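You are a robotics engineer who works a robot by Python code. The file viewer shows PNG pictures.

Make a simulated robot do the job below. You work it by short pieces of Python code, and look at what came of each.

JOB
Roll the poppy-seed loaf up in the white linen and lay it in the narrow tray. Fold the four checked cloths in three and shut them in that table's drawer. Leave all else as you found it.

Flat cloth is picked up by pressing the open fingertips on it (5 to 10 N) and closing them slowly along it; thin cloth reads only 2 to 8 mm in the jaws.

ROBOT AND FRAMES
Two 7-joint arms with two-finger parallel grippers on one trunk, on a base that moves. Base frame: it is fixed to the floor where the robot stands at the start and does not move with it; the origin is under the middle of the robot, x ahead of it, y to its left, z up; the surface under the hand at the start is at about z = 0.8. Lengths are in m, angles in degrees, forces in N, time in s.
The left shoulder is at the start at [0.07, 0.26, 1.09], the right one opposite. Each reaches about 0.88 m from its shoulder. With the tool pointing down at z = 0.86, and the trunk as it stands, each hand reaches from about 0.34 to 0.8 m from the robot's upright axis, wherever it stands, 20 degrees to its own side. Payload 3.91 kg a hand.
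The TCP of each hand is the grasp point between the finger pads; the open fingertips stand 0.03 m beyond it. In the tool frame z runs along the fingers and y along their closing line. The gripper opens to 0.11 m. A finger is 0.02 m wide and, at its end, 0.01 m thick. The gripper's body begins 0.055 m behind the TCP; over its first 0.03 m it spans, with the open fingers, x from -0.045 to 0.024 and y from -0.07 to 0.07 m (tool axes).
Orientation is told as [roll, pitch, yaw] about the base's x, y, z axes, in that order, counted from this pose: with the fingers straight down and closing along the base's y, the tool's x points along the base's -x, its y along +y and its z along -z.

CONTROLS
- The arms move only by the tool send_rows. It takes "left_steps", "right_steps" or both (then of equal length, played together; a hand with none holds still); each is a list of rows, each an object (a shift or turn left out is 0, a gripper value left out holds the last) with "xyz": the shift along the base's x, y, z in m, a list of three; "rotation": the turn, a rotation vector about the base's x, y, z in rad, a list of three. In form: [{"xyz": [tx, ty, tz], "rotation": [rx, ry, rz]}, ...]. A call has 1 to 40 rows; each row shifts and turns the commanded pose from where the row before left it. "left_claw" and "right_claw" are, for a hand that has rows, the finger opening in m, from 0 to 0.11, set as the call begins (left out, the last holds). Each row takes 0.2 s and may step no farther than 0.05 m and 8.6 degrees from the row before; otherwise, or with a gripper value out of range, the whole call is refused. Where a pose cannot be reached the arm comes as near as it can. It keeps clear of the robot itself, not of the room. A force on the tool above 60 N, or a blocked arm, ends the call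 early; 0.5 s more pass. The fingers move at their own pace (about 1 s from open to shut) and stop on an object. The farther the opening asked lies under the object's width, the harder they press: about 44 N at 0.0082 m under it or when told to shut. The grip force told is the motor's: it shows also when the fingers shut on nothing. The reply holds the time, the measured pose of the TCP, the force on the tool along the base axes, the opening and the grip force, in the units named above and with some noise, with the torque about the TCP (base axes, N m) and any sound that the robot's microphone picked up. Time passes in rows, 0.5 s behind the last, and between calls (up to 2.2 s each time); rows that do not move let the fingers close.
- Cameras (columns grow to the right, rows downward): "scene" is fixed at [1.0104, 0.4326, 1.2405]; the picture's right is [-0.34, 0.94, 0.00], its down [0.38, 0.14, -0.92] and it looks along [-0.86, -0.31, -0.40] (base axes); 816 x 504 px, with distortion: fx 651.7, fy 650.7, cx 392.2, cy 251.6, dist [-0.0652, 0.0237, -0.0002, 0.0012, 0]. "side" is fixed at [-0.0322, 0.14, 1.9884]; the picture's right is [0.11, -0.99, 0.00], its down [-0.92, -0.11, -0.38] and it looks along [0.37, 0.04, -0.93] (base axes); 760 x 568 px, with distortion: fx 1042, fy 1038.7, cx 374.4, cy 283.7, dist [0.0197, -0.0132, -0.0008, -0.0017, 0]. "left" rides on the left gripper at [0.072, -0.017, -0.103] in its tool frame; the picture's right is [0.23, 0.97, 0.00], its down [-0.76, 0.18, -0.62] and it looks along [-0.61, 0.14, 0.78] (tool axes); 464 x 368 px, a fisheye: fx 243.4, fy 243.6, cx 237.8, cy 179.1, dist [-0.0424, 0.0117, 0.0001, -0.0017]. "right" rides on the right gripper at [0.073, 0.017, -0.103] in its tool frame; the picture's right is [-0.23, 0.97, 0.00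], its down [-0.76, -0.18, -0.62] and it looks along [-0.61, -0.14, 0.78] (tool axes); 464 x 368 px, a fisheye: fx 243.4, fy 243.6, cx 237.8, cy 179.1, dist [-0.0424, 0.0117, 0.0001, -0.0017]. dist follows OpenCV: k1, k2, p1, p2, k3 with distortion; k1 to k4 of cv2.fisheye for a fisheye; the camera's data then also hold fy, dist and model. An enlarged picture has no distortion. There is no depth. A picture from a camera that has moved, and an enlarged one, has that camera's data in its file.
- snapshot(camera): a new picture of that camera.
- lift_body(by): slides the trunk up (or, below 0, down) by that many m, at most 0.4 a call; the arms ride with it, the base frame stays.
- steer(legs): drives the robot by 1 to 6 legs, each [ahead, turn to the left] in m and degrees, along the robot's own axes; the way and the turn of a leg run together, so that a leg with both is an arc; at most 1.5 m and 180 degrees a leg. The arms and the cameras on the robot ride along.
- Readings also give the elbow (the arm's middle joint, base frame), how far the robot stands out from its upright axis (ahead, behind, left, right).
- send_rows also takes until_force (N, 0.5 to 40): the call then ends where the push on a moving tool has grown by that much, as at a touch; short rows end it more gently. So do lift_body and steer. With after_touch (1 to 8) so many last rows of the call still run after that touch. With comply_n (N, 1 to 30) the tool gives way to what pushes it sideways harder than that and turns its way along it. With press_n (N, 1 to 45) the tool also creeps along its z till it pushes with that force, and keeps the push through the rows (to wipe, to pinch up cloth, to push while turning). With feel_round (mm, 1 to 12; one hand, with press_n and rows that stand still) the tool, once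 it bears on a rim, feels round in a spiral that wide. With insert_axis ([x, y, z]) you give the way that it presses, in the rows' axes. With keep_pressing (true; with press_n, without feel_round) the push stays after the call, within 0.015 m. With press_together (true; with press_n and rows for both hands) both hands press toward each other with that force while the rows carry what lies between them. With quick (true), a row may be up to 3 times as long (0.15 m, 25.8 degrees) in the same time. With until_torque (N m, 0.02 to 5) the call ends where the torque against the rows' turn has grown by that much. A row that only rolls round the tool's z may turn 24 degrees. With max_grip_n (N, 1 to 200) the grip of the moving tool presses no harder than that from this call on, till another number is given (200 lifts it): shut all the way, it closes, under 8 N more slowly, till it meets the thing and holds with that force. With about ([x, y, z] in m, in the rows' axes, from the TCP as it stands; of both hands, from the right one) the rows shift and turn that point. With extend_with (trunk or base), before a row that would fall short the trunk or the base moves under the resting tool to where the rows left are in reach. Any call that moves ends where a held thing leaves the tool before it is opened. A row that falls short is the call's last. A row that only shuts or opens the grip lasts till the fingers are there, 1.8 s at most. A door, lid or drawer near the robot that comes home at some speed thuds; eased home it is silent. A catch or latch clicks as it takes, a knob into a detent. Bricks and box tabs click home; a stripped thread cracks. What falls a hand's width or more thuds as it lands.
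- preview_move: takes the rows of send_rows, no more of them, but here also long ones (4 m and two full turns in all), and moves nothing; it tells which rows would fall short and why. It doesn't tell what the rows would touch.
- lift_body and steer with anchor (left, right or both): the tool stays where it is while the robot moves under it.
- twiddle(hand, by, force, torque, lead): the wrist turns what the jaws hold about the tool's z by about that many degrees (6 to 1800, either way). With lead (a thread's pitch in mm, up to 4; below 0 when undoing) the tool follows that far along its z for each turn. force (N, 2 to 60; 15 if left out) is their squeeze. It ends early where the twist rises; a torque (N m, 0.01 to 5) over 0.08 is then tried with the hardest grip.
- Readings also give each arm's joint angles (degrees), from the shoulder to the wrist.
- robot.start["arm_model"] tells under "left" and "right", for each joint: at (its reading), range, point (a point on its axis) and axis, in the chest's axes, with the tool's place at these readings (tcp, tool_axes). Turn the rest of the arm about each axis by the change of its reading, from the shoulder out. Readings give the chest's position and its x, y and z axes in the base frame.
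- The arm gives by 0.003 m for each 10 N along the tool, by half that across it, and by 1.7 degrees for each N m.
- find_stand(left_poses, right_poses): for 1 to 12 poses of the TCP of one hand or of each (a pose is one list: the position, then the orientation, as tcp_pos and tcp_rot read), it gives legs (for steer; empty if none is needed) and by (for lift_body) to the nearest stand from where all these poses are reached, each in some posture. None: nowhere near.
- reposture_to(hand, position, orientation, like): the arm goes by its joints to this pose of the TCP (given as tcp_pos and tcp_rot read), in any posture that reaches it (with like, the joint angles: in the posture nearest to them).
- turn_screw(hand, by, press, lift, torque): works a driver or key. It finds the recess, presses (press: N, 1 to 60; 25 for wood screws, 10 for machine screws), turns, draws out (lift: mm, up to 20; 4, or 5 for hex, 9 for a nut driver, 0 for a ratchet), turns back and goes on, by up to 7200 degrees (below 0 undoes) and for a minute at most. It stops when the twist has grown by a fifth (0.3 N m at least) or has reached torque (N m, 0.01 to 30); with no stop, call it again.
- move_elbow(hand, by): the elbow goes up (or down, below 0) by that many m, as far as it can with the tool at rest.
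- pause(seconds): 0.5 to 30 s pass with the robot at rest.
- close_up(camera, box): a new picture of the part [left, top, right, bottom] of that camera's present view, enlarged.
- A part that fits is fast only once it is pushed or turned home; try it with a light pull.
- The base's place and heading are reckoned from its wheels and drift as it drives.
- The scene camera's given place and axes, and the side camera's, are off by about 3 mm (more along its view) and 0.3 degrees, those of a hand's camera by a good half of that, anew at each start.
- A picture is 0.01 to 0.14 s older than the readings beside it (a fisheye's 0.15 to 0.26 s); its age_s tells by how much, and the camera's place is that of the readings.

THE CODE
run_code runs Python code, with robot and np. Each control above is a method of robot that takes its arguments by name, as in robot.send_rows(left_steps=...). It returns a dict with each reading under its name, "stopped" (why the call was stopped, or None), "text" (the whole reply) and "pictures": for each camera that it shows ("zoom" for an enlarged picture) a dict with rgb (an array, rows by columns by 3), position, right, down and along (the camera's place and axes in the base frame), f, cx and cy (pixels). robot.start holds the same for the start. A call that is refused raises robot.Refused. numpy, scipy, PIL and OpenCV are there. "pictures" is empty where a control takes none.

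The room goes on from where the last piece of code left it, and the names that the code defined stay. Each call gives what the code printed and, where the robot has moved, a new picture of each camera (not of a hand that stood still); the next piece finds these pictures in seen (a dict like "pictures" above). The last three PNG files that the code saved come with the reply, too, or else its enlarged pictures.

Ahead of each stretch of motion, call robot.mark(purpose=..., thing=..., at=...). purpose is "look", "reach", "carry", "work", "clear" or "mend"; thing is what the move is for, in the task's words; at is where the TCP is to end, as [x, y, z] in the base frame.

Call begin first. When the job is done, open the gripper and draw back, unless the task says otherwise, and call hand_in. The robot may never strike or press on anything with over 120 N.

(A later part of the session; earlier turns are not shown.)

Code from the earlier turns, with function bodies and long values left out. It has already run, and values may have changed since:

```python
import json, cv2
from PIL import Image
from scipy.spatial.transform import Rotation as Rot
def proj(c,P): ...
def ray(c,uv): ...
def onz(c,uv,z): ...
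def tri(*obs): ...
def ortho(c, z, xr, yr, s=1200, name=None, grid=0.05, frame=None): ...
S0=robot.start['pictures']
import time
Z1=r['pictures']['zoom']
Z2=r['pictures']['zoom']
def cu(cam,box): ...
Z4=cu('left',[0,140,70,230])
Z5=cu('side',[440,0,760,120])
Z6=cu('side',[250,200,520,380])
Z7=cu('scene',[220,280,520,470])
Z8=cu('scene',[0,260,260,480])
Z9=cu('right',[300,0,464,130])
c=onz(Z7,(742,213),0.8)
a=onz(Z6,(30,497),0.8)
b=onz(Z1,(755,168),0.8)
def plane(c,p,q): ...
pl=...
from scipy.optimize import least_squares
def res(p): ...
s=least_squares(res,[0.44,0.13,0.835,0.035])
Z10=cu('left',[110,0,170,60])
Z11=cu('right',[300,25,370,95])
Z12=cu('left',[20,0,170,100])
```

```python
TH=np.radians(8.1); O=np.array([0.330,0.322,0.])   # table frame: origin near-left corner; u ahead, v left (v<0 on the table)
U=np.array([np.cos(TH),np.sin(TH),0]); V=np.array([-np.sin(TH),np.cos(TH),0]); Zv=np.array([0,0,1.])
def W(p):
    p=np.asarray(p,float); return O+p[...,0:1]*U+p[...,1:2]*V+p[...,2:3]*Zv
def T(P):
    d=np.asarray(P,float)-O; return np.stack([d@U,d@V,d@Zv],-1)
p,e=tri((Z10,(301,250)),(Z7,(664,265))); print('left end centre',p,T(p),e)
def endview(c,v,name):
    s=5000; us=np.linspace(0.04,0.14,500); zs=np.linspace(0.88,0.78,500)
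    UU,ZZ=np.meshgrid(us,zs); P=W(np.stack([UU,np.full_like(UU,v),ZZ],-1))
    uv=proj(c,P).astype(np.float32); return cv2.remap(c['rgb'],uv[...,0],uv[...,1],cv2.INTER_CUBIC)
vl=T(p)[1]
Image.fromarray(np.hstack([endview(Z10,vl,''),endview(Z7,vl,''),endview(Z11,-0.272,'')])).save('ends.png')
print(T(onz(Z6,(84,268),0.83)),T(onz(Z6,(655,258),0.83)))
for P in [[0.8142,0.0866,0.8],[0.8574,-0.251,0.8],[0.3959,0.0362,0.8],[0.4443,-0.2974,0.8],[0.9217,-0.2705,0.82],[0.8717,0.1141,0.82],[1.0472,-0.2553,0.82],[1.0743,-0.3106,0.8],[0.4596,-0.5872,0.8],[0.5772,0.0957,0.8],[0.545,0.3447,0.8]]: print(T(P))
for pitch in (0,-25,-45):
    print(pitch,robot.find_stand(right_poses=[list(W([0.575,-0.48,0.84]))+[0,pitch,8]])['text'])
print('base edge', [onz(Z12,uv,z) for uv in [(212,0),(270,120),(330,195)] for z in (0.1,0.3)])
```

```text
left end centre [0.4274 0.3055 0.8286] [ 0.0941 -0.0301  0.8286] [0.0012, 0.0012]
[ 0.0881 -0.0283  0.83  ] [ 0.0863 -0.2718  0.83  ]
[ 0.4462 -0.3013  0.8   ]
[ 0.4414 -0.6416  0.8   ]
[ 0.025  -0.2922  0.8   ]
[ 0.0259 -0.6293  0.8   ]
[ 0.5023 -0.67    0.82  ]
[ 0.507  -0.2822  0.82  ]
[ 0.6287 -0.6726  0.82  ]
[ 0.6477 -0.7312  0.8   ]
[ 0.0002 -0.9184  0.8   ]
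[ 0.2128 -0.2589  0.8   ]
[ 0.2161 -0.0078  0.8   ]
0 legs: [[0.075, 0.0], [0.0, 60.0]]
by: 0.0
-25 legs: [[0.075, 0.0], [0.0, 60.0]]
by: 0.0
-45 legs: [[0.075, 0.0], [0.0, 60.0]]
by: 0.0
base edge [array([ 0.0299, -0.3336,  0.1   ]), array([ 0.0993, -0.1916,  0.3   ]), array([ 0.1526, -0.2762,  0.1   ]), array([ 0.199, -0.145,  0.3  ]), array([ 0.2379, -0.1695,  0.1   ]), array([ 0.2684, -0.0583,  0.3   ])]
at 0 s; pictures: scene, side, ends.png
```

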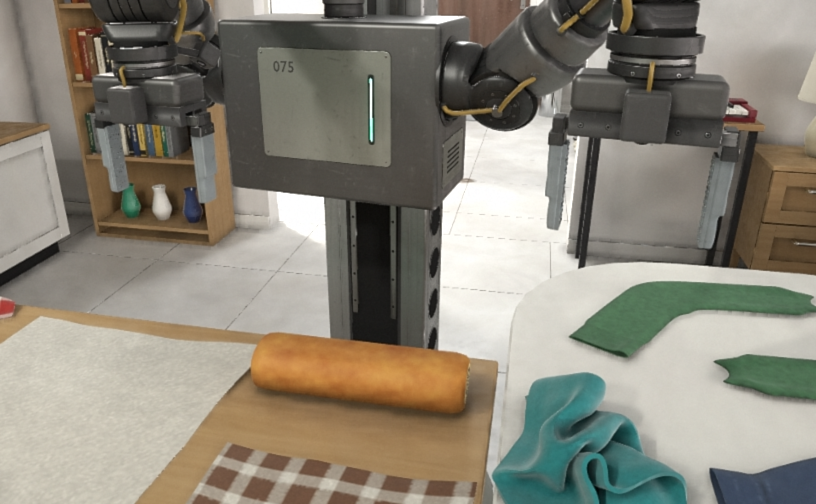

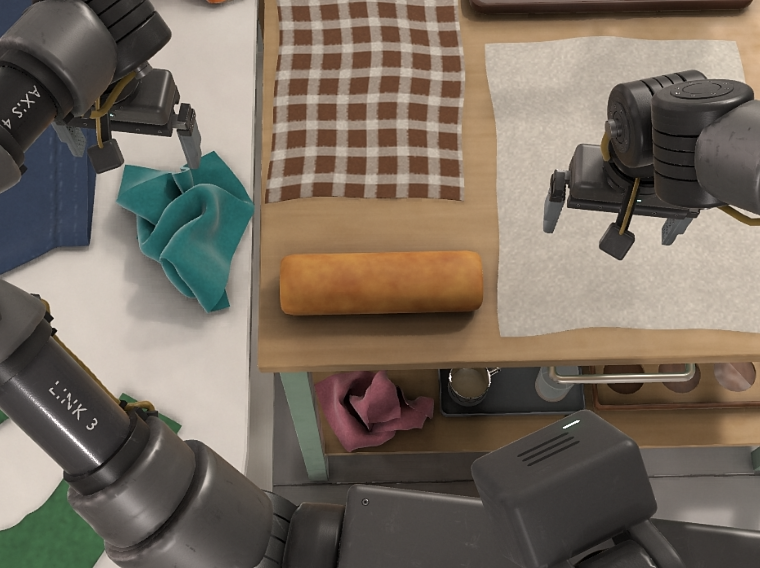

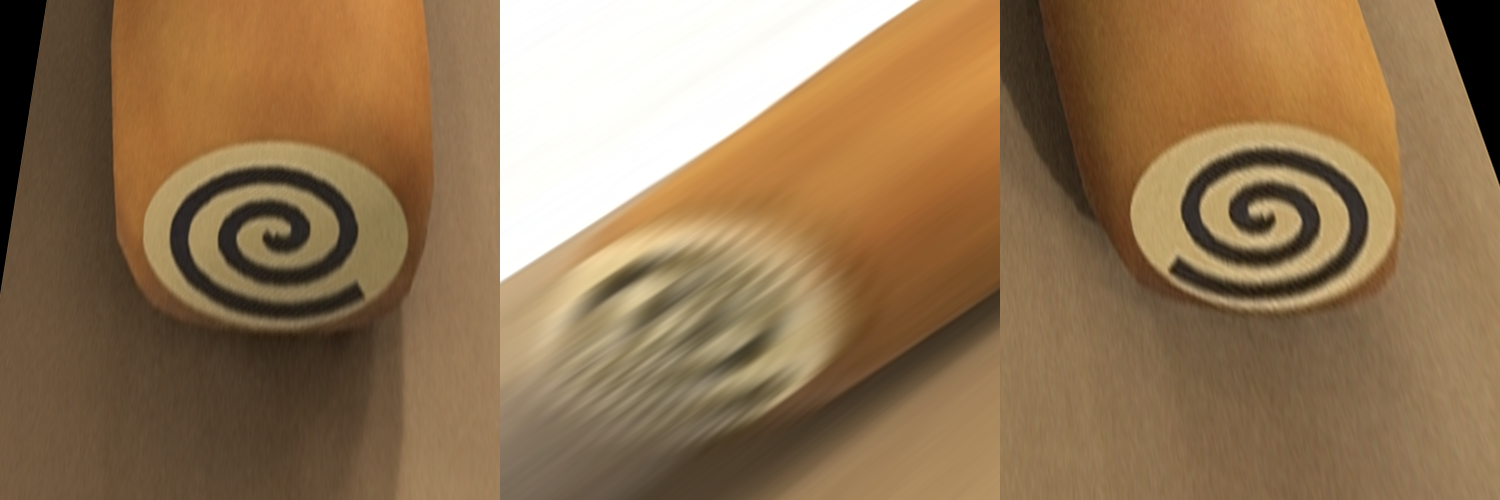

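```python
AM=robot.start['arm_model']
R0=np.array([[-1,0,0],[0,1,0],[0,0,-1.]])  # columns: tool axes at zero orientation
def fk(h,q):
    m=AM[h]; R=np.eye(3); t=np.zeros(3); pts=[]; axs=[]
    for i in range(7):
        a=np.array(m['axis'][i]);a=a/np.linalg.norm(a); p=np.array(m['point'][i])
        pts.append(R@p+t); axs.append(R@a)
        Ri=Rot.from_rotvec(a*np.radians(q[i]-m['at'][i])).as_matrix()
        t=R@(p-Ri@p)+t; R=R@Ri
    return R@np.array(m['tcp'])+t, R@np.array(m['tool_axes']).T, np.array(pts), np.array(axs)
def ik(h,P,R,q0,n=60):
    m=AM[h]; lo,hi=np.array(m['range'],float).T; q=np.array(q0,float)
    def f(q):
        p,Rr,_,_=fk(h,q); return np.r_[p-P,0.2*Rot.from_matrix(Rr@R.T).as_rotvec(),2e-6*(q-q0)]
    s=least_squares(f,np.clip(q,lo+.01,hi-.01),bounds=(lo,hi),max_nfev=n,x_scale=50); return s.x,np.linalg.norm(s.fun[:6])
for h in('left','right'):
    best=0
    for e in np.arange(2,40,2):
        for j5 in (-60,-30,0,30,60):
            q=list(AM[h]['at']);q[3]=e;q[4]=j5; _,_,pts,_=fk(h,q); best=max(best,np.linalg.norm(pts[5]-pts[1]))
    print(h,best); print(fk(h,[0,0,0,0,0,0,0]))
ST=dict(robot.start)
def upd(r):
    global ST
    for k,v in r.items():
        if k not in('pictures',): ST[k]=v
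    return r
def pos(h): return np.array(ST[h+'_tcp_pos'],float)
def rot(h): return Rot.from_euler('xyz',ST[h+'_tcp_rot'],degrees=True)
RT=Rot.from_euler('z',TH)
def ori(yaw=0,fwd=0,side=0):
    # table-frame attitude: yaw about the tool, then fingers lean toward +u by fwd and toward +v by side
    return RT*Rot.from_euler('y',-fwd,degrees=True)*Rot.from_euler('x',side,degrees=True)*Rot.from_euler('z',yaw,degrees=True)
print((ori(0,30,0).as_matrix()@R0)[:,2],(ori(0,0,30).as_matrix()@R0)[:,2])
print(T([-0.0038,-0.0004,0]))
```

```text
left 0.6909344091205104
(array([ 0.0699,  0.2601, -0.878 ]), array([[-1.    , -0.    ,  0.0001],
       [-0.    ,  1.    ,  0.0001],
       [-0.0001,  0.0001, -1.    ]]), array([[ 0.0698,  0.1876,  0.0001],
       [ 0.0698,  0.2599,  0.0001],
       [ 0.0698,  0.2599, -0.1135],
       [ 0.1008,  0.26  , -0.3783],
       [ 0.0698,  0.2601, -0.6104],
       [ 0.0698,  0.2601, -0.688 ],
       [ 0.0699,  0.2601, -0.743 ]]), array([[ 0.    , -1.    , -0.0002],
       [ 1.    ,  0.    ,  0.    ],
       [-0.    , -0.0002,  1.    ],
       [ 0.0001, -1.    , -0.0002],
       [ 1.    ,  0.0001,  0.0001],
       [ 0.0001, -1.    , -0.0002],
       [-0.0001, -0.0001,  1.    ]]))
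right 0.6909425577331727
(array([ 0.07  , -0.2602, -0.8782]), array([[-1.    , -0.    ,  0.0002],
       [-0.    ,  1.    ,  0.0002],
       [-0.0002,  0.0002, -1.    ]]), array([[ 0.0698, -0.188 ,  0.    ],
       [ 0.0698, -0.2604, -0.    ],
       [ 0.0698, -0.2603, -0.1136],
       [ 0.1009, -0.2603, -0.3785],
       [ 0.0699, -0.2602, -0.6106],
       [ 0.0699, -0.2602, -0.6882],
       [ 0.0699, -0.2602, -0.7432]]), array([[ 0.    , -1.    , -0.0002],
       [-1.    , -0.    , -0.0001],
       [ 0.0002,  0.0001, -1.    ],
       [ 0.0001, -1.    , -0.0002],
       [-1.    , -0.    , -0.0002],
       [ 0.0001, -1.    , -0.0002],
       [ 0.0002,  0.0002, -1.    ]]))
[ 0.495   0.0705 -0.866 ] [-0.0705  0.495  -0.866 ]
[-0.3759 -0.2722  0.    ]
at 0 s; pictures: none, as the robot has not moved
```

```python
from scipy.interpolate import PchipInterpolator
from scipy.spatial.transform import Slerp
def brief(r=None):
    s=f"t={ST['t']} stopped={ST.get('stopped')}"
    for h in('left','right'):
        e=(RT.inv()*rot(h)); z=(e.as_matrix()@R0)
        s+=f"\n {h}: T{T(pos(h))} rot{ST[h+'_tcp_rot']} F{ST[h+'_wrist_force']} open {ST[h+'_opening']} grip {ST[h+'_grasp_force']} q{ST[h+'_joint angles']} elb{T(ST[h+'_elbow']).round(3)}"
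    b=ST['robot x, y, heading']; s+=f"\n base T{T([b[0],b[1],0])[:2]} hd {b[2]-np.degrees(TH):.1f} chest z {ST['chest position'][2]}"
    print(s)
def mkrows(plan,v=0.04,w=7.0,start=None,ease=True):
    # plan: {hand:[(P_world,Rot),...]}; v may be a list (per segment)
    n=len(next(iter(plan.values()))); vs=v if hasattr(v,'__len__') else [v]*n
    wp={h:[(start[h] if start else (pos(h),rot(h)))]+[(np.asarray(p,float),r) for p,r in plan[h]] for h in plan}
    dt=np.array([max(max(np.linalg.norm(w_[i+1][0]-w_[i][0])/vs[i],np.degrees((w_[i+1][1]*w_[i][1].inv()).magnitude())/w,1e-2) for w_ in wp.values()) for i in range(n)])
    t=np.r_[0,np.cumsum(dt)]; N=max(1,int(np.ceil(t[-1])))
    while True:
        if ease and N>=4:
            wgt=np.ones(N+1); wgt[0]=wgt[-1]=0.5; ts=np.r_[0,np.cumsum(wgt)]/wgt.sum()*t[-1]
        else: ts=np.linspace(0,t[-1],N+1)
        ts[-1]=t[-1]; out={}; ok=True
        for h,w_ in wp.items():
            P=PchipInterpolator(t,np.array([a for a,b in w_]))(ts); Rr=Slerp(t,Rot.concatenate([b for a,b in w_]))(ts)
            d=np.diff(P,axis=0); dr=(Rr[1:]*Rr[:-1].inv()).as_rotvec()
            if np.linalg.norm(d,axis=1).max()>0.0495 or np.degrees(np.linalg.norm(dr,axis=1).max())>8.5: ok=False
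            out[h+'_steps']=[{'xyz':[float(x) for x in a],'rotation':[float(x) for x in b]} for a,b in zip(d,dr)]
        if ok: return out
        N+=1
def prev(plan,**k):
    rows=mkrows(plan,**k); print(len(next(iter(rows.values()))),'rows:',robot.preview_move(**rows)['text'])
def go(plan,v=0.04,w=7.0,hold=0,quiet=False,ease=True,**k):
    rows=mkrows(plan,v,w,ease=ease)
    for h in rows: rows[h]+= [{'xyz':[0,0,0]}]*hold
    N=len(next(iter(rows.values())))
    for i in range(0,N,40):
        r=upd(robot.send_rows(**{h:x[i:i+40] for h,x in rows.items()},**k))
        if r['stopped']: break
    extra=[l for l in r['text'].split('\n') if not any(l.startswith(a) for a in('t:','left_','right_','trunk','robot x','stands','chest'))]
    if not quiet: brief()
    if extra: print('  >>',' | '.join(extra))
    return r
robot.mark(purpose='reach',thing='poppy-seed loaf',at=list(W([0.09,-0.15,0.83])))
r=upd(robot.steer(legs=[[0,-56.3],[0.203,0],[0,64.3]])); print(r['text']); brief()
```

```text
t: 7.3
left_tcp_pos: [0.5135, 0.342, 1.0662]
left_tcp_rot: [0.0, 0.0, 8.8]
left_wrist_force: [0.1, -0.1, -0.1]
left_ft_torque: [0.02, 0.01, -0.01]
left_opening: 0.11
left_grasp_force: 0.0
left_joint angles: [-26.8, 138.9, 30.3, 99.1, -74.8, 40.5, 129.3]
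left_elbow: [0.263, 0.358, 1.342]
right_tcp_pos: [0.5703, -0.1448, 1.0412]
right_tcp_rot: [0.1, -0.1, 9.0]
right_wrist_force: [-0.1, 0.1, 0.1]
right_ft_torque: [-0.01, 0.0, 0.0]
right_opening: 0.11
right_grasp_force: 0.0
right_joint angles: [149.6, -1.7, -135.4, 106.6, -28.8, 45.7, -160.8]
right_elbow: [0.426, -0.35, 1.404]
trunk travel left (down, up): [-0.6, 0.34]
robot x, y, heading: [0.1159, -0.1694, 8.9]
stands out: [0.53, 0.28, 0.58, 0.33]
chest position: [0.1144, -0.1677, 1.09]
chest axes: [[0.9883, 0.1527, -0.0001], [-0.1527, 0.9883, -0.0004], [0.0, 0.0004, 1.0]]
t=7.3 stopped=None
 left: T[ 0.1845 -0.0061  1.0662] rot[0.0, 0.0, 8.8] F[0.1, -0.1, -0.1] open 0.11 grip 0.0 q[-26.8, 138.9, 30.3, 99.1, -74.8, 40.5, 129.3] elb[-0.061  0.045  1.342]
 right: T[ 0.1721 -0.496   1.0412] rot[0.1, -0.1, 9.0] F[-0.1, 0.1, 0.1] open 0.11 grip 0.0 q[149.6, -1.7, -135.4, 106.6, -28.8, 45.7, -160.8] elb[ 0.    -0.679  1.404]
 base T[-0.2812 -0.4563] hd 0.8 chest z 1.09
at 7 s; pictures: scene, right, left, side
```

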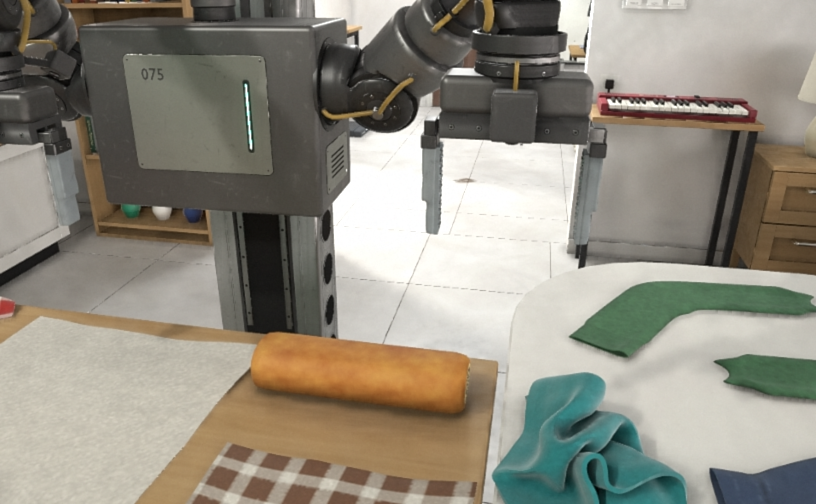

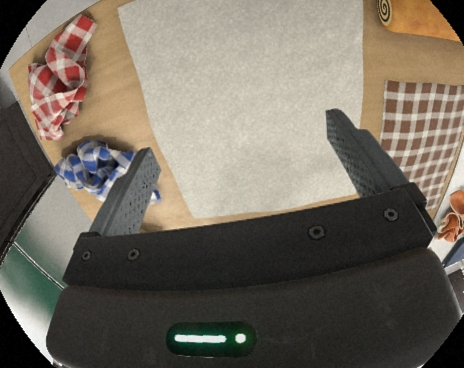

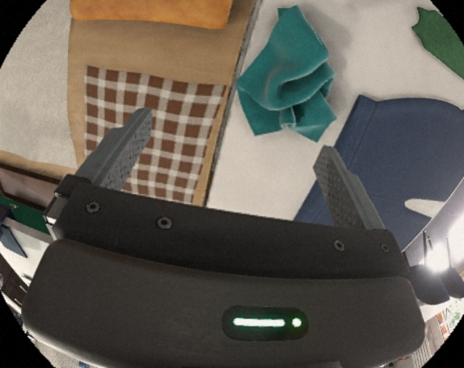

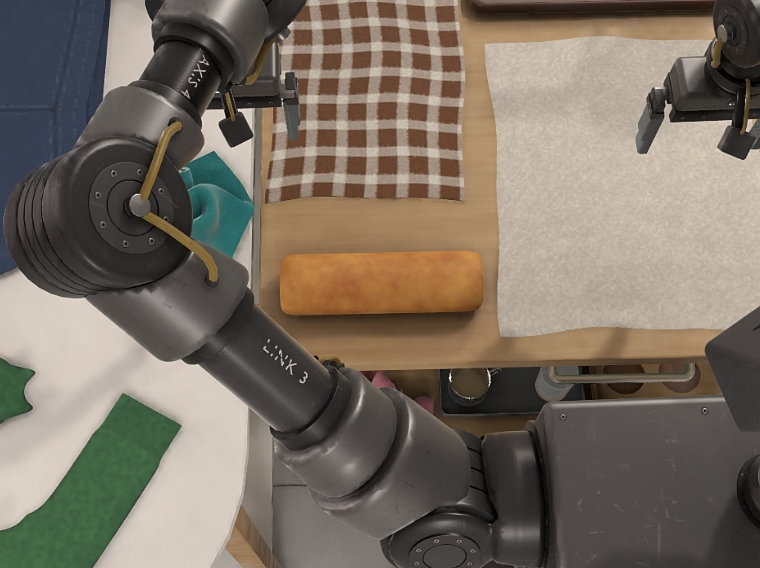

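```python
ZT=0.8
def tmap(c,name,ur=(-0.05,0.7),vr=(-0.95,0.05),s=1200,z=None,grid=0.05):
    return ortho(c,ZT+0.002 if z is None else z,ur,vr,s,name,grid,frame=W)
S1=dict(seen)
tmap(seen['right'],'o1.png'); tmap(seen['left'],'o2.png'); tmap(seen['side'],'o3.png')
prev({'left':[(W([0.09,-0.15,0.93]),ori(-90)),(W([0.09,-0.15,0.84]),ori(-90)),(W([0.09,-0.15,0.88]),ori(-90)),(W([0.21,-0.465,0.88]),ori(-90)),(W([0.21,-0.465,0.84]),ori(-90))]})
```

```text
32 rows: left hand would fall short: row 24, 25, 26, 27, 28, 29, 30, 31, 32 (row 24: joint 1, 2 at its end (1 is at the shoulder); short by 0.022 m and 0.0 degrees; the last pose is in reach with the trunk moved by 0.15 m; with extend_with the robot looks for a place from which the rows are in reach)
at 7 s; pictures: scene, side, o1.png, o2.png, o3.png
```

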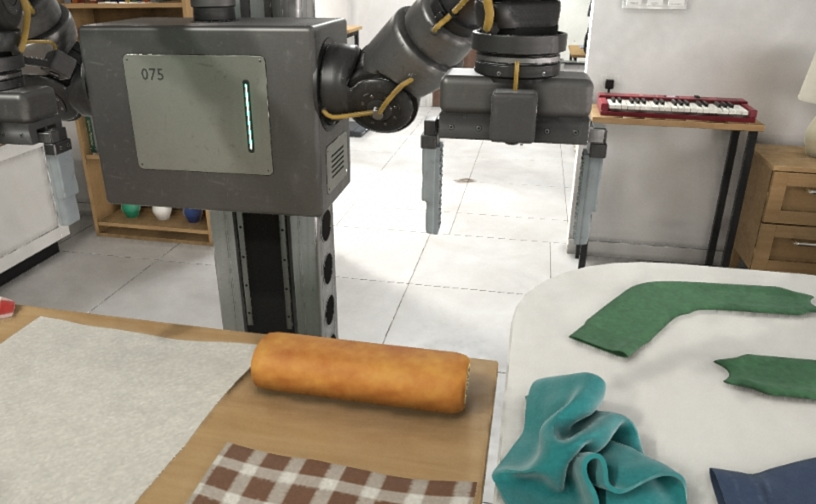

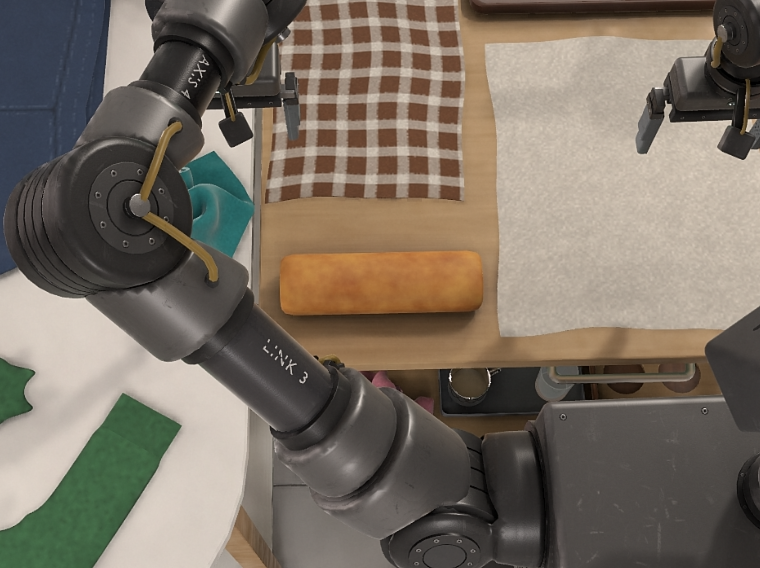

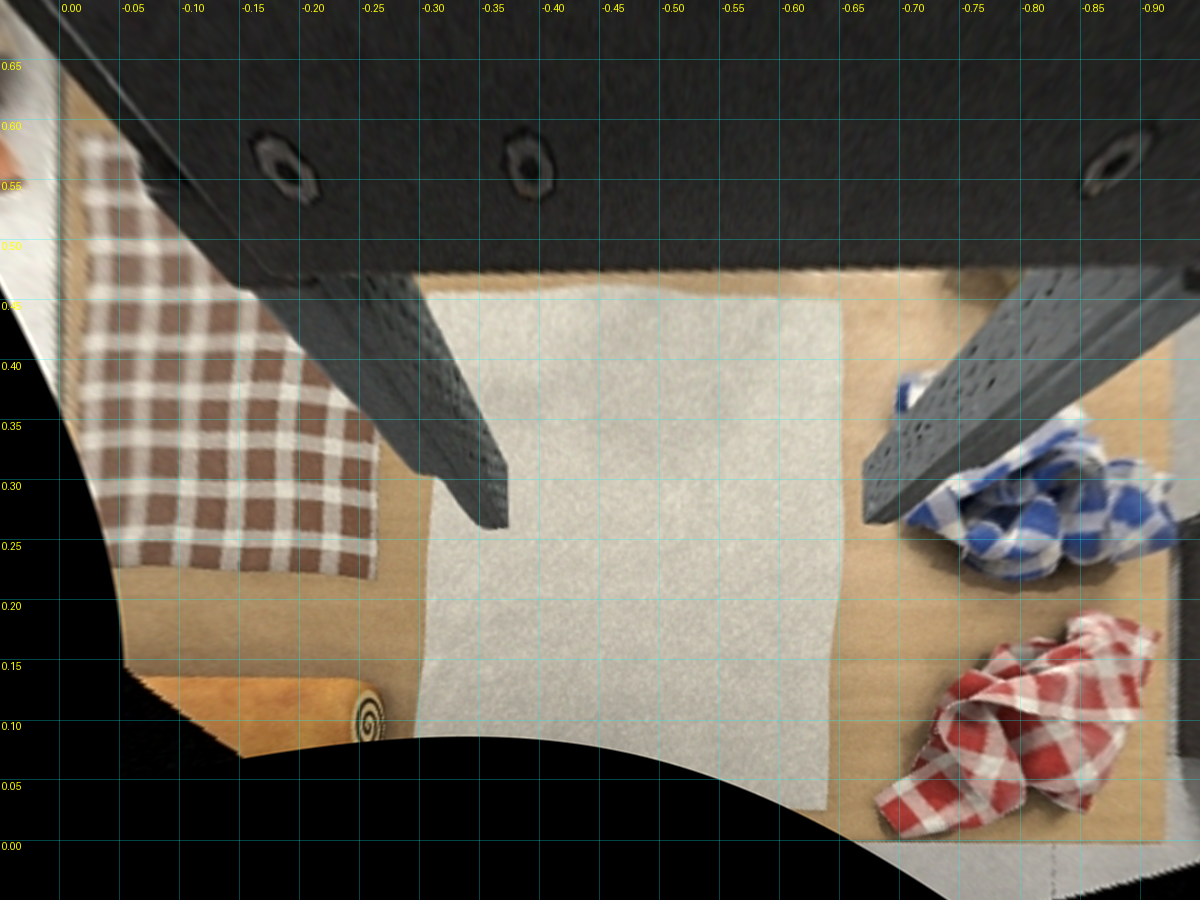

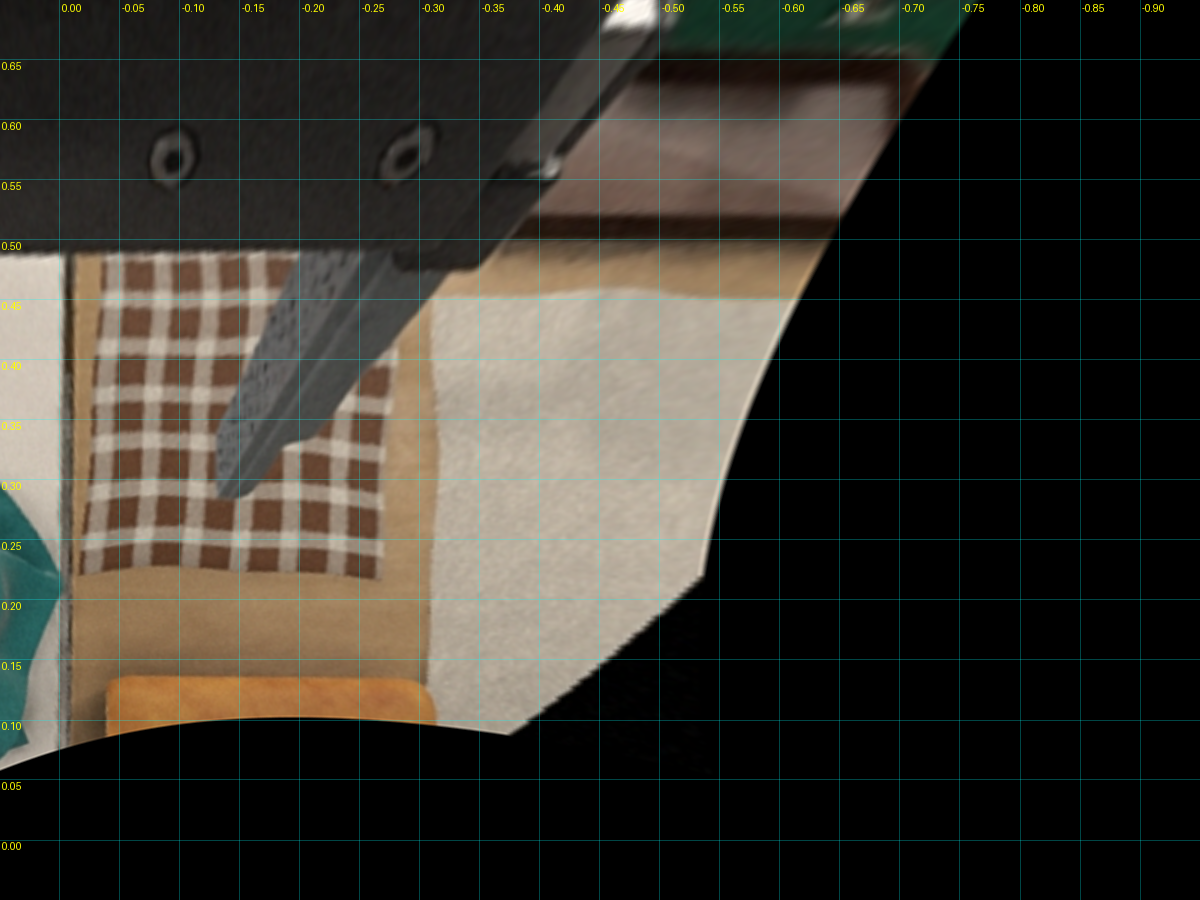

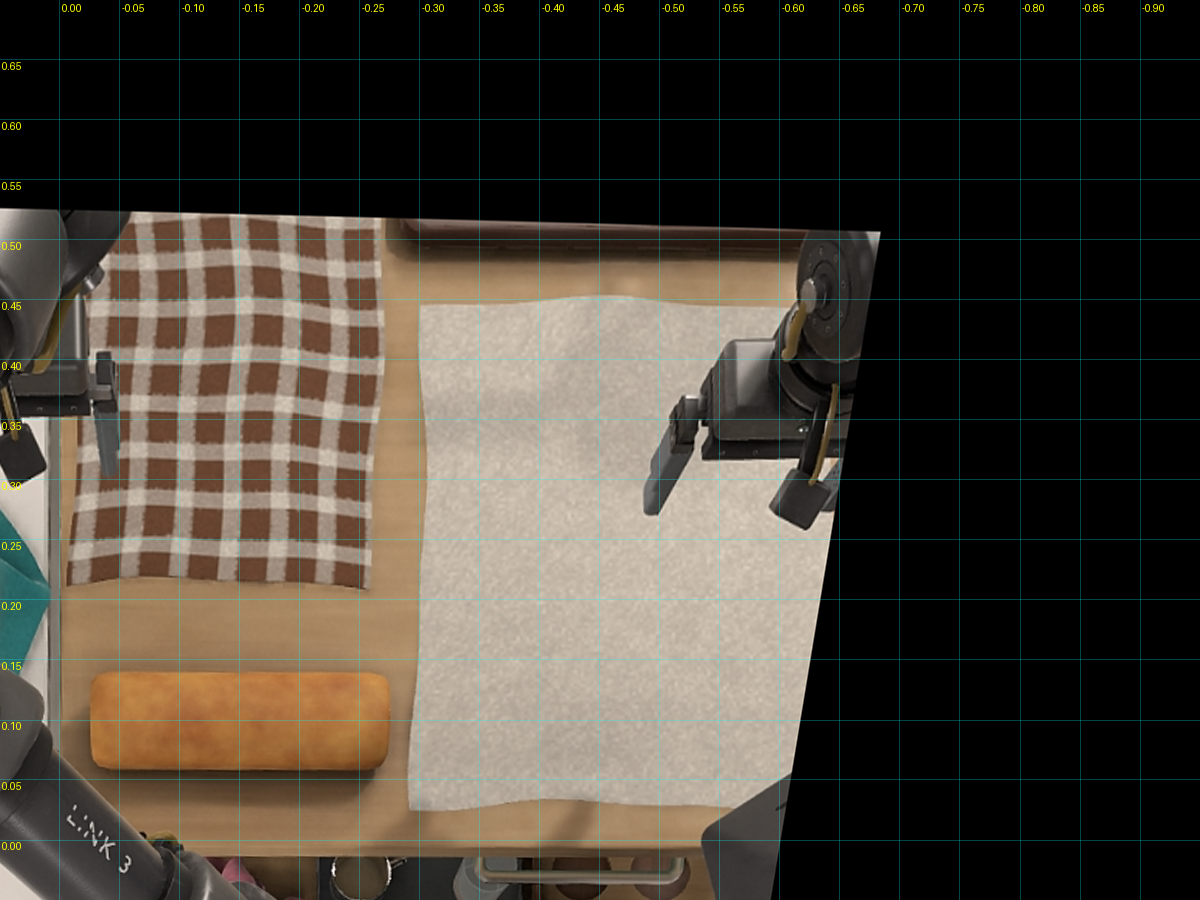

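```python
def chest():
    return np.array(ST['chest position']),np.array(ST['chest axes']).T
def tochest(P,R,dz=0,C=None):
    c,A=C if C else chest(); c=c+[0,0,dz]
    return A.T@(np.asarray(P)-c), A.T@R.as_matrix()@R0
for h in('left','right'):
    p,Rm,_,_=fk(h,ST[h+'_joint angles']); print(h,p,tochest(pos(h),rot(h))[0])
def swivel(h,q):
    _,_,pts,_=fk(h,q); s,e,w=pts[1],pts[3],pts[5]; a=(w-s)/np.linalg.norm(w-s)
    up=np.array([0,0,1.]);up=up-a*(up@a);up/=np.linalg.norm(up); out=np.cross(up,a)*(1 if h=='left' else -1)
    return np.degrees(np.arctan2((e-s)@out,(e-s)@up))
rng=np.random.default_rng(0)
def sols(h,P,R,dz=0,n=40,C=None):
    p,Rm=tochest(P,R,dz,C); lo,hi=np.array(AM[h]['range'],float).T; out=[]
    for i in range(n):
        q,e=ik(h,p,Rm,rng.uniform(lo,hi),40)
        if e<1e-3: out.append((swivel(h,q),q))
    return sorted(out,key=lambda x:x[0])
t0=time.time()
for P in [(0.095,-0.157,0.835),(0.21,-0.474,0.84),(0.04,-0.35,0.835),(0.35,-0.35,0.835)]:
    print(P)
    for s,q in sols('left',W(P),ori(-90),n=30): print('  ',round(s),q.round(0))
print(time.time()-t0)
```

```text
left [ 0.4723  0.4427 -0.023 ] [ 0.4723  0.4428 -0.0236]
right [ 0.4541 -0.047  -0.0484] [ 0.4541 -0.047  -0.0488]
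(0.095, -0.157, 0.835)
   -34 [124. -23. 141. 137.  44.  -1.  80.]
   -34 [124. -23. 141. 137.  44.  -1.  80.]
   -34 [124. -23. 141. 137.  44.  -1.  80.]
   -29 [127. -19. 147. 137.  37.  -1.  81.]
   37 [ 127.   34. -146.  137.  -47.   -0.   86.]
   37 [-53. 145.  34. 137. -47.  -0.  86.]
   37 [-54. 145.  35. 137. -47.  -0.  86.]
   42 [-57. 142.  41. 137. -53.  -0.  87.]
   45 [-58. 140.  44. 137. -57.  -0.  87.]
   45 [-59. 140.  45. 137. -57.   0.  87.]
   53 [-65. 136.  56. 137. -66.   1.  87.]
   64 [ 103.   48. -106.  137.  -80.    1.   88.]
   66 [ 101.   48. -103.  137.  -82.    2.   88.]
(0.21, -0.474, 0.84)
   47 [ 107.   -6. -113.   89.  -66.   17.   94.]
   48 [ 106.   -6. -112.   89.  -66.   17.   94.]
   52 [ 104.   -5. -109.   88.  -71.   15.   93.]
   60 [  99.   -4. -100.   86.  -80.   10.   89.]
   62 [ 98.  -4. -99.  86. -81.   9.  89.]
   65 [ 96.  -4. -96.  85. -84.   7.  88.]
   65 [ 96.  -4. -96.  85. -84.   7.  88.]
   65 [ 96.  -4. -96.  85. -84.   7.  88.]
(0.04, -0.35, 0.835)
   53 [ 107.    8. -108.  140.  -67.   -0.  128.]
   56 [ 105.    9. -105.  140.  -71.   -0.  128.]
   59 [ 102.   10. -102.  140.  -74.    0.  129.]
   61 [ 101.   10. -100.  140.  -77.    1.  129.]
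   67 [ 96.  11. -94. 141. -84.   2. 129.]
   67 [ 96.  11. -94. 141. -84.   2. 129.]
   67 [ 96.  11. -94. 141. -84.   2. 129.]
   67 [ 96.  11. -94. 141. -84.   2. 129.]
(0.35, -0.35, 0.835)
   26 [ 109.   -2. -136.   66.  -52.   35.   72.]
   48 [  98.    2. -108.   55.  -80.   16.   53.]
   52 [  95.    2. -102.   53.  -84.   11.   50.]
4.170964956283569
at 7 s; pictures: none, as the robot has not moved
```

```python
def eul(R): return [float(x) for x in R.as_euler('xyz',degrees=True)]
def L(P): return [float(x) for x in P]
Pp=W([0.095,-0.157,0.95])
for s,q in sols('left',Pp,ori(-90),n=30): print('  ',round(s),q.round(0))
robot.mark(purpose='reach',thing='poppy-seed loaf',at=L(W([0.095,-0.157,0.836])))
try:
    r=upd(robot.reposture_to(hand='left',position=L(Pp),orientation=eul(ori(-90)),like=[125,48,-112,137,-72,0,88])); print(r['text']); brief()
except robot.Refused as e: print('refused',e)
```

```text
-31 [147. -22. 144. 137.  38.  20.  80.]
   -28 [148. -20. 147. 137.  34.  20.  81.]
   -28 [148. -20. 147. 137.  34.  20.  81.]
   37 [-31. 147.  32. 137. -46.  20.  87.]
   38 [ 148.   34. -147.  137.  -47.   20.   87.]
   45 [-36. 141.  42. 137. -55.  21.  87.]
   48 [-39. 139.  47. 138. -59.  21.  87.]
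   55 [-45. 136.  56. 138. -67.  21.  88.]
   59 [ 131.   46. -116.  138.  -72.   22.   88.]
   61 [-51. 134.  66. 138. -74.  22.  88.]
   63 [ 127.   47. -111.  138.  -77.   22.   88.]
   67 [ 123.   48. -104.  138.  -81.   23.   88.]
   69 [ 121.   48. -101.  138.  -83.   23.   89.]
   70 [ 120.   48. -100.  138.  -84.   23.   89.]
   70 [ 120.   48. -100.  138.  -84.   23.   89.]
   70 [ 120.   48. -100.  138.  -84.   23.   89.]
   70 [ 120.   48. -100.  138.  -84.   23.   89.]
t: 13.0
left_tcp_pos: [0.4462, 0.1797, 0.9502]
left_tcp_rot: [-0.2, -0.3, -81.8]
left_wrist_force: [0.1, -0.1, 0.0]
left_ft_torque: [0.01, 0.01, -0.01]
left_opening: 0.11
left_grasp_force: 0.1
left_joint angles: [133.6, 45.1, -120.5, 137.6, -69.4, 21.7, 87.8]
left_elbow: [0.321, 0.379, 1.276]
right_tcp_pos: [0.5703, -0.1452, 1.0411]
right_tcp_rot: [0.1, -0.1, 9.0]
right_wrist_force: [0.0, -0.1, 0.1]
right_ft_torque: [0.02, 0.01, 0.0]
right_opening: 0.11
right_grasp_force: 0.1
right_joint angles: [149.6, -1.8, -135.4, 106.6, -28.8, 45.7, -160.8]
right_elbow: [0.426, -0.35, 1.405]
trunk travel left (down, up): [-0.6, 0.34]
robot x, y, heading: [0.1159, -0.1694, 8.9]
stands out: [0.51, 0.28, 0.59, 0.33]
chest position: [0.1144, -0.1681, 1.0902]
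chest axes: [[0.9883, 0.1526, -0.0001], [-0.1526, 0.9883, 0.0], [0.0001, 0.0, 1.0]]
t=13.0 stopped=None
 left: T[ 0.095  -0.1573  0.9502] rot[-0.2, -0.3, -81.8] F[0.1, -0.1, 0.0] open 0.11 grip 0.1 q[133.6, 45.1, -120.5, 137.6, -69.4, 21.7, 87.8] elb[-0.001  0.058  1.276]
 right: T[ 0.1721 -0.4964  1.0411] rot[0.1, -0.1, 9.0] F[0.0, -0.1, 0.1] open 0.11 grip 0.1 q[149.6, -1.8, -135.4, 106.6, -28.8, 45.7, -160.8] elb[ 0.    -0.679  1.405]
 base T[-0.2812 -0.4563] hd 0.8 chest z 1.0902
at 13 s; pictures: scene, left, side
```

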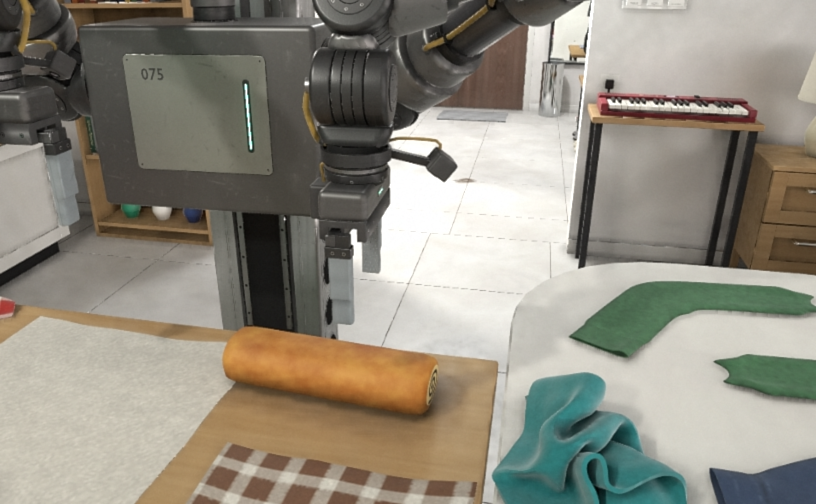

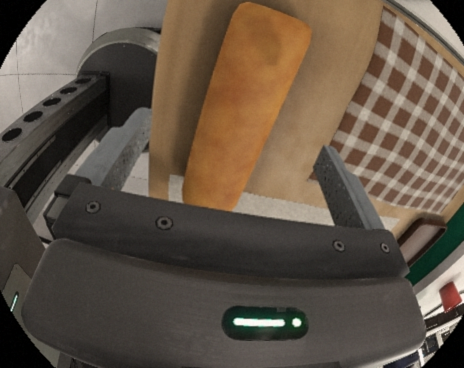

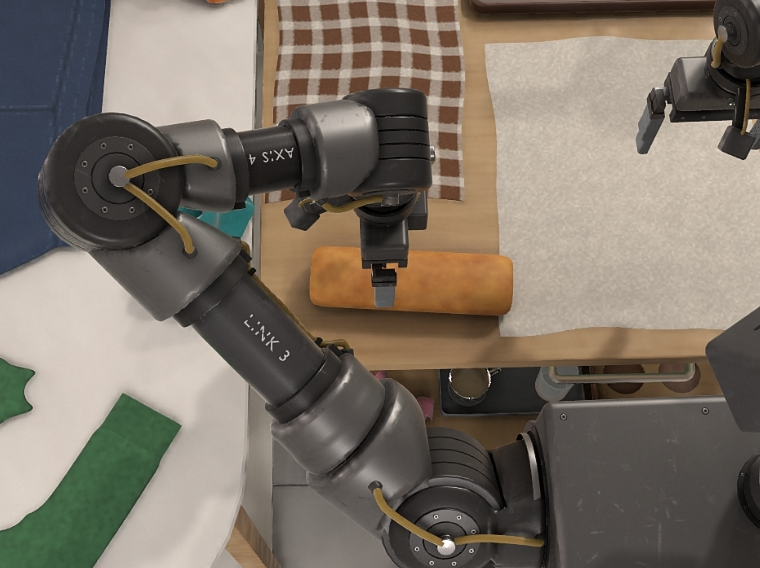

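```python
d=np.abs(seen['scene']['rgb'].astype(int)-S1['scene']['rgb']).max(-1); Image.fromarray(np.clip(d*3,0,255).astype(np.uint8)).save('d.png')
Za=cu('side',[290,220,530,340]); Zb=cu('scene',[200,300,460,440])
def fix(c,off=(0.006,-0.007)):
    c=dict(c); c['position']=np.asarray(c['position'])+off[0]*U+off[1]*V; return c
tmap(fix(Za),'o1.png',(0.0,0.2),(-0.35,0.0),2500,z=0.83,grid=0.025)
tmap(seen['left'],'o2.png',(-0.05,0.25),(-0.35,0.0),2500,z=0.83,grid=0.025)
```

```text
at 13 s; pictures: d.png, o1.png, o2.png
```

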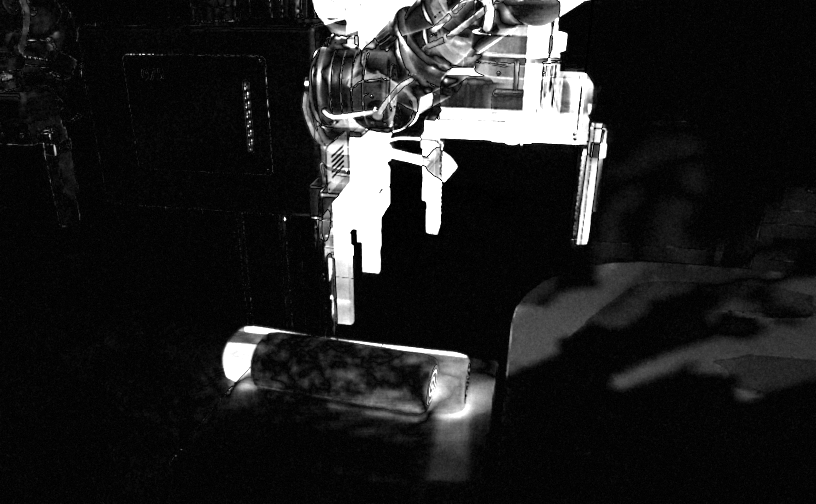

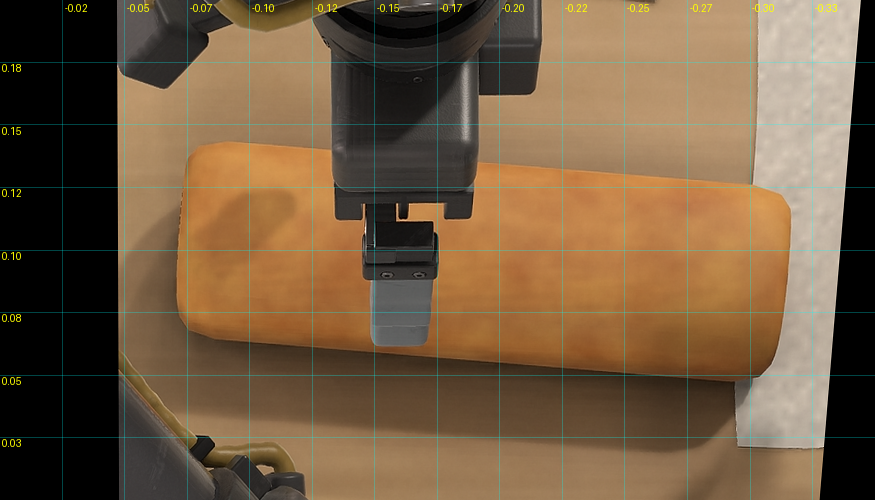

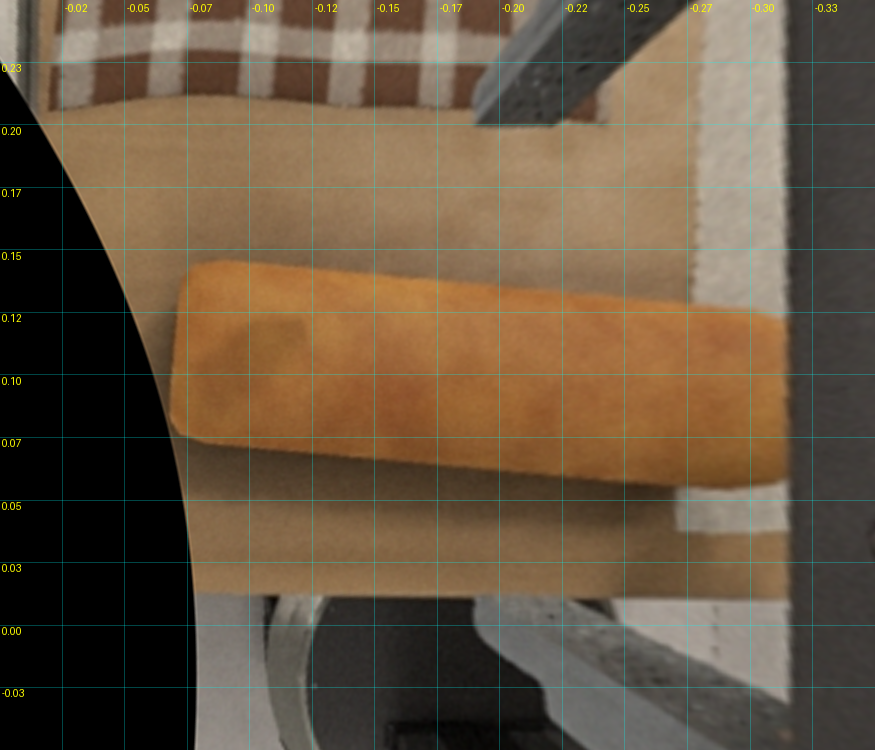

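```python
plan={'left':[(W([0.098,-0.192,0.90]),ori(-94.4)),(W([0.098,-0.194,0.837]),ori(-94.4))],
      'right':[(W([0.09,-0.66,1.0]),ori(-70)),(W([0.07,-0.68,0.97]),ori(-90))]}
prev(plan,v=0.03)
robot.mark(purpose='reach',thing='poppy-seed loaf',at=L(W([0.098,-0.194,0.837])))
r=go(plan,v=0.03,right_claw=0.05)
```

```text
14 rows: every row is in reach
t=16.3 stopped=None
 left: T[ 0.0981 -0.1937  0.8359] rot[0.1, 0.4, -86.3] F[0.2, 0.0, -0.1] open 0.11 grip 0.1 q[114.5, 36.5, -123.8, 136.9, -63.7, 0.4, 89.6] elb[0.08  0.014 1.208]
 right: T[ 0.0696 -0.6806  0.9704] rot[0.2, 0.3, -82.1] F[0.1, 0.0, 0.1] open 0.0502 grip 0.1 q[142.8, 32.3, -125.6, 143.3, -53.4, 23.2, -74.4] elb[ 0.008 -0.892  1.345]
 base T[-0.2812 -0.4563] hd 0.8 chest z 1.0906
  >> left joints allow a turn about the tool's z of: [260.0, -80.0] | right joints allow a turn about the tool's z of: [250.0, -100.0]
at 16 s; pictures: scene, right, left, side
```

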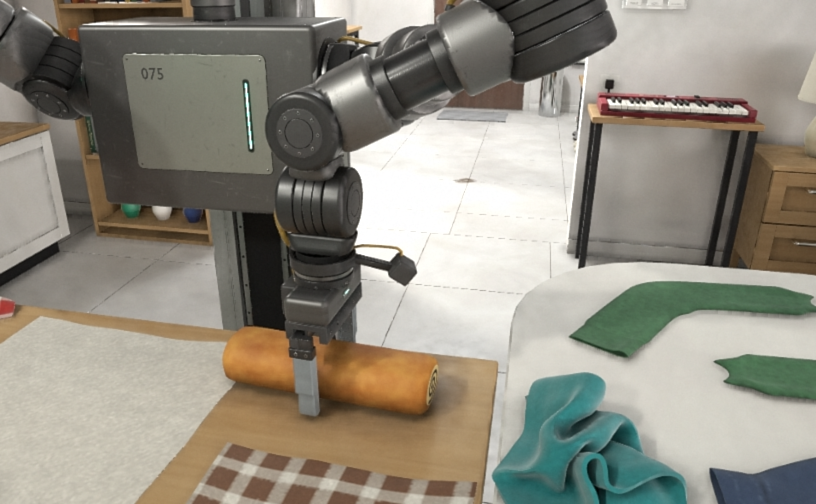

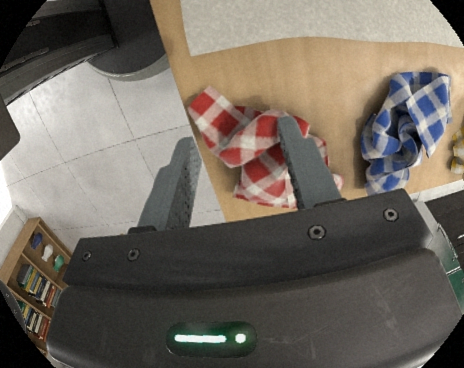

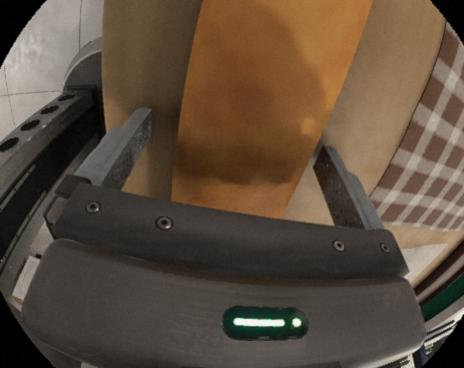

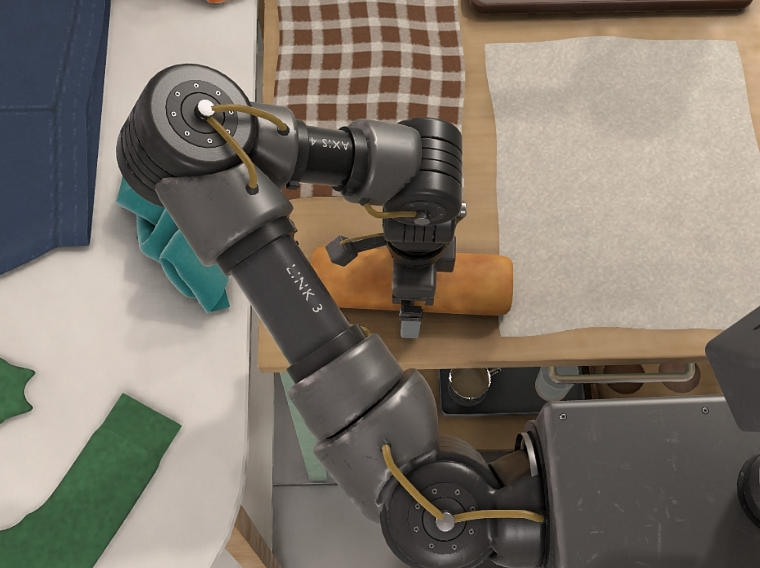

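```python
def still(n): return [{'xyz':[0,0,0]} for _ in range(n)]
def grip(left=None,right=None,n=3,**k):
    a={}
    if left is not None: a['left_steps']=still(n); a['left_claw']=left
    if right is not None: a['right_steps']=still(n); a['right_claw']=right
    r=upd(robot.send_rows(**a,**k)); brief()
    extra=[l for l in r['text'].split('\n') if not any(l.startswith(a) for a in('t:','left_','right_','trunk','robot x','stands','chest','left joints','right joints'))]
    if extra: print('  >>',' | '.join(extra))
    return r
robot.mark(purpose='carry',thing='poppy-seed loaf',at=L(W([0.218,-0.472,0.838])))
grip(left=0.0,n=5,max_grip_n=8)
if 0.06<ST['left_opening']<0.085:
    go({'left':[(W([0.10,-0.20,0.872]),ori(-94))]},v=0.015)
```

```text
t=20.8 stopped=None
 left: T[ 0.0979 -0.1937  0.8368] rot[0.3, 0.4, -86.4] F[-1.2, -0.1, 3.4] open 0.0606 grip 7.1 q[114.6, 36.5, -123.6, 137.2, -63.8, 0.3, 89.8] elb[0.08  0.014 1.208]
 right: T[ 0.0699 -0.6805  0.9705] rot[0.1, 0.3, -82.0] F[0.2, 0.2, 0.0] open 0.0502 grip 0.0 q[142.8, 32.2, -125.6, 143.2, -53.4, 23.3, -74.5] elb[ 0.008 -0.892  1.345]
 base T[-0.2812 -0.4563] hd 0.8 chest z 1.0906
t=21.8 stopped=None
 left: T[ 0.0997 -0.1997  0.8719] rot[-0.1, -0.2, -85.8] F[0.3, 0.0, -4.1] open 0.0602 grip 6.2 q[119.4, 36.9, -120.9, 137.7, -64.7, 6.9, 91.4] elb[0.068 0.016 1.233]
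 right: T[ 0.0698 -0.6802  0.9702] rot[0.1, 0.3, -82.0] F[0.1, 0.1, 0.1] open 0.0502 grip 0.1 q[142.8, 32.2, -125.5, 143.3, -53.4, 23.2, -74.4] elb[ 0.008 -0.892  1.345]
 base T[-0.2812 -0.4563] hd 0.8 chest z 1.0906
  >> left joints allow a turn about the tool's z of: [260.0, -80.0]
at 22 s; pictures: scene, left, side
```

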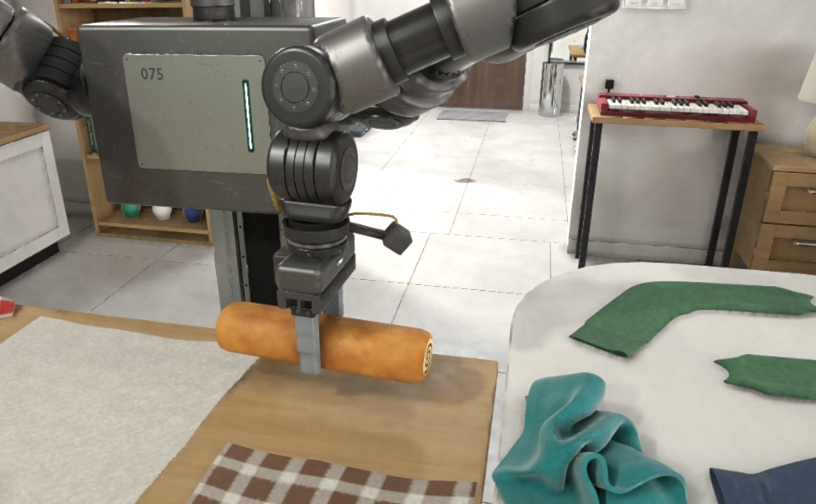

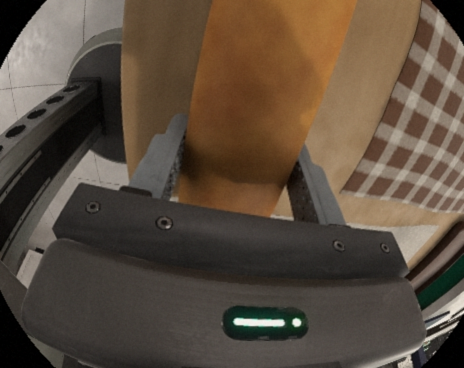

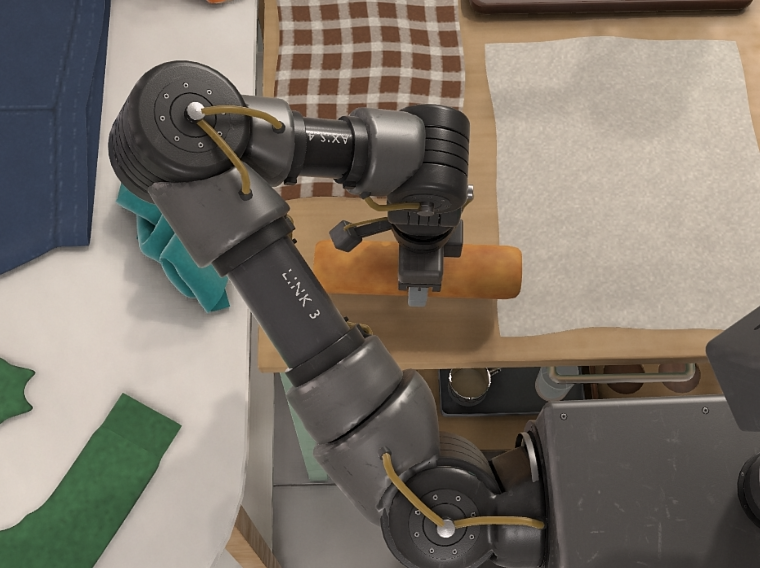

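```python
Za=cu('scene',[360,300,480,400]); Zb=cu('side',[300,220,540,330]); Zc=cu('scene',[200,280,460,420])
```

```text
at 22 s; pictures: 032_zoom.png, 033_zoom.png, 034_zoom.png
```

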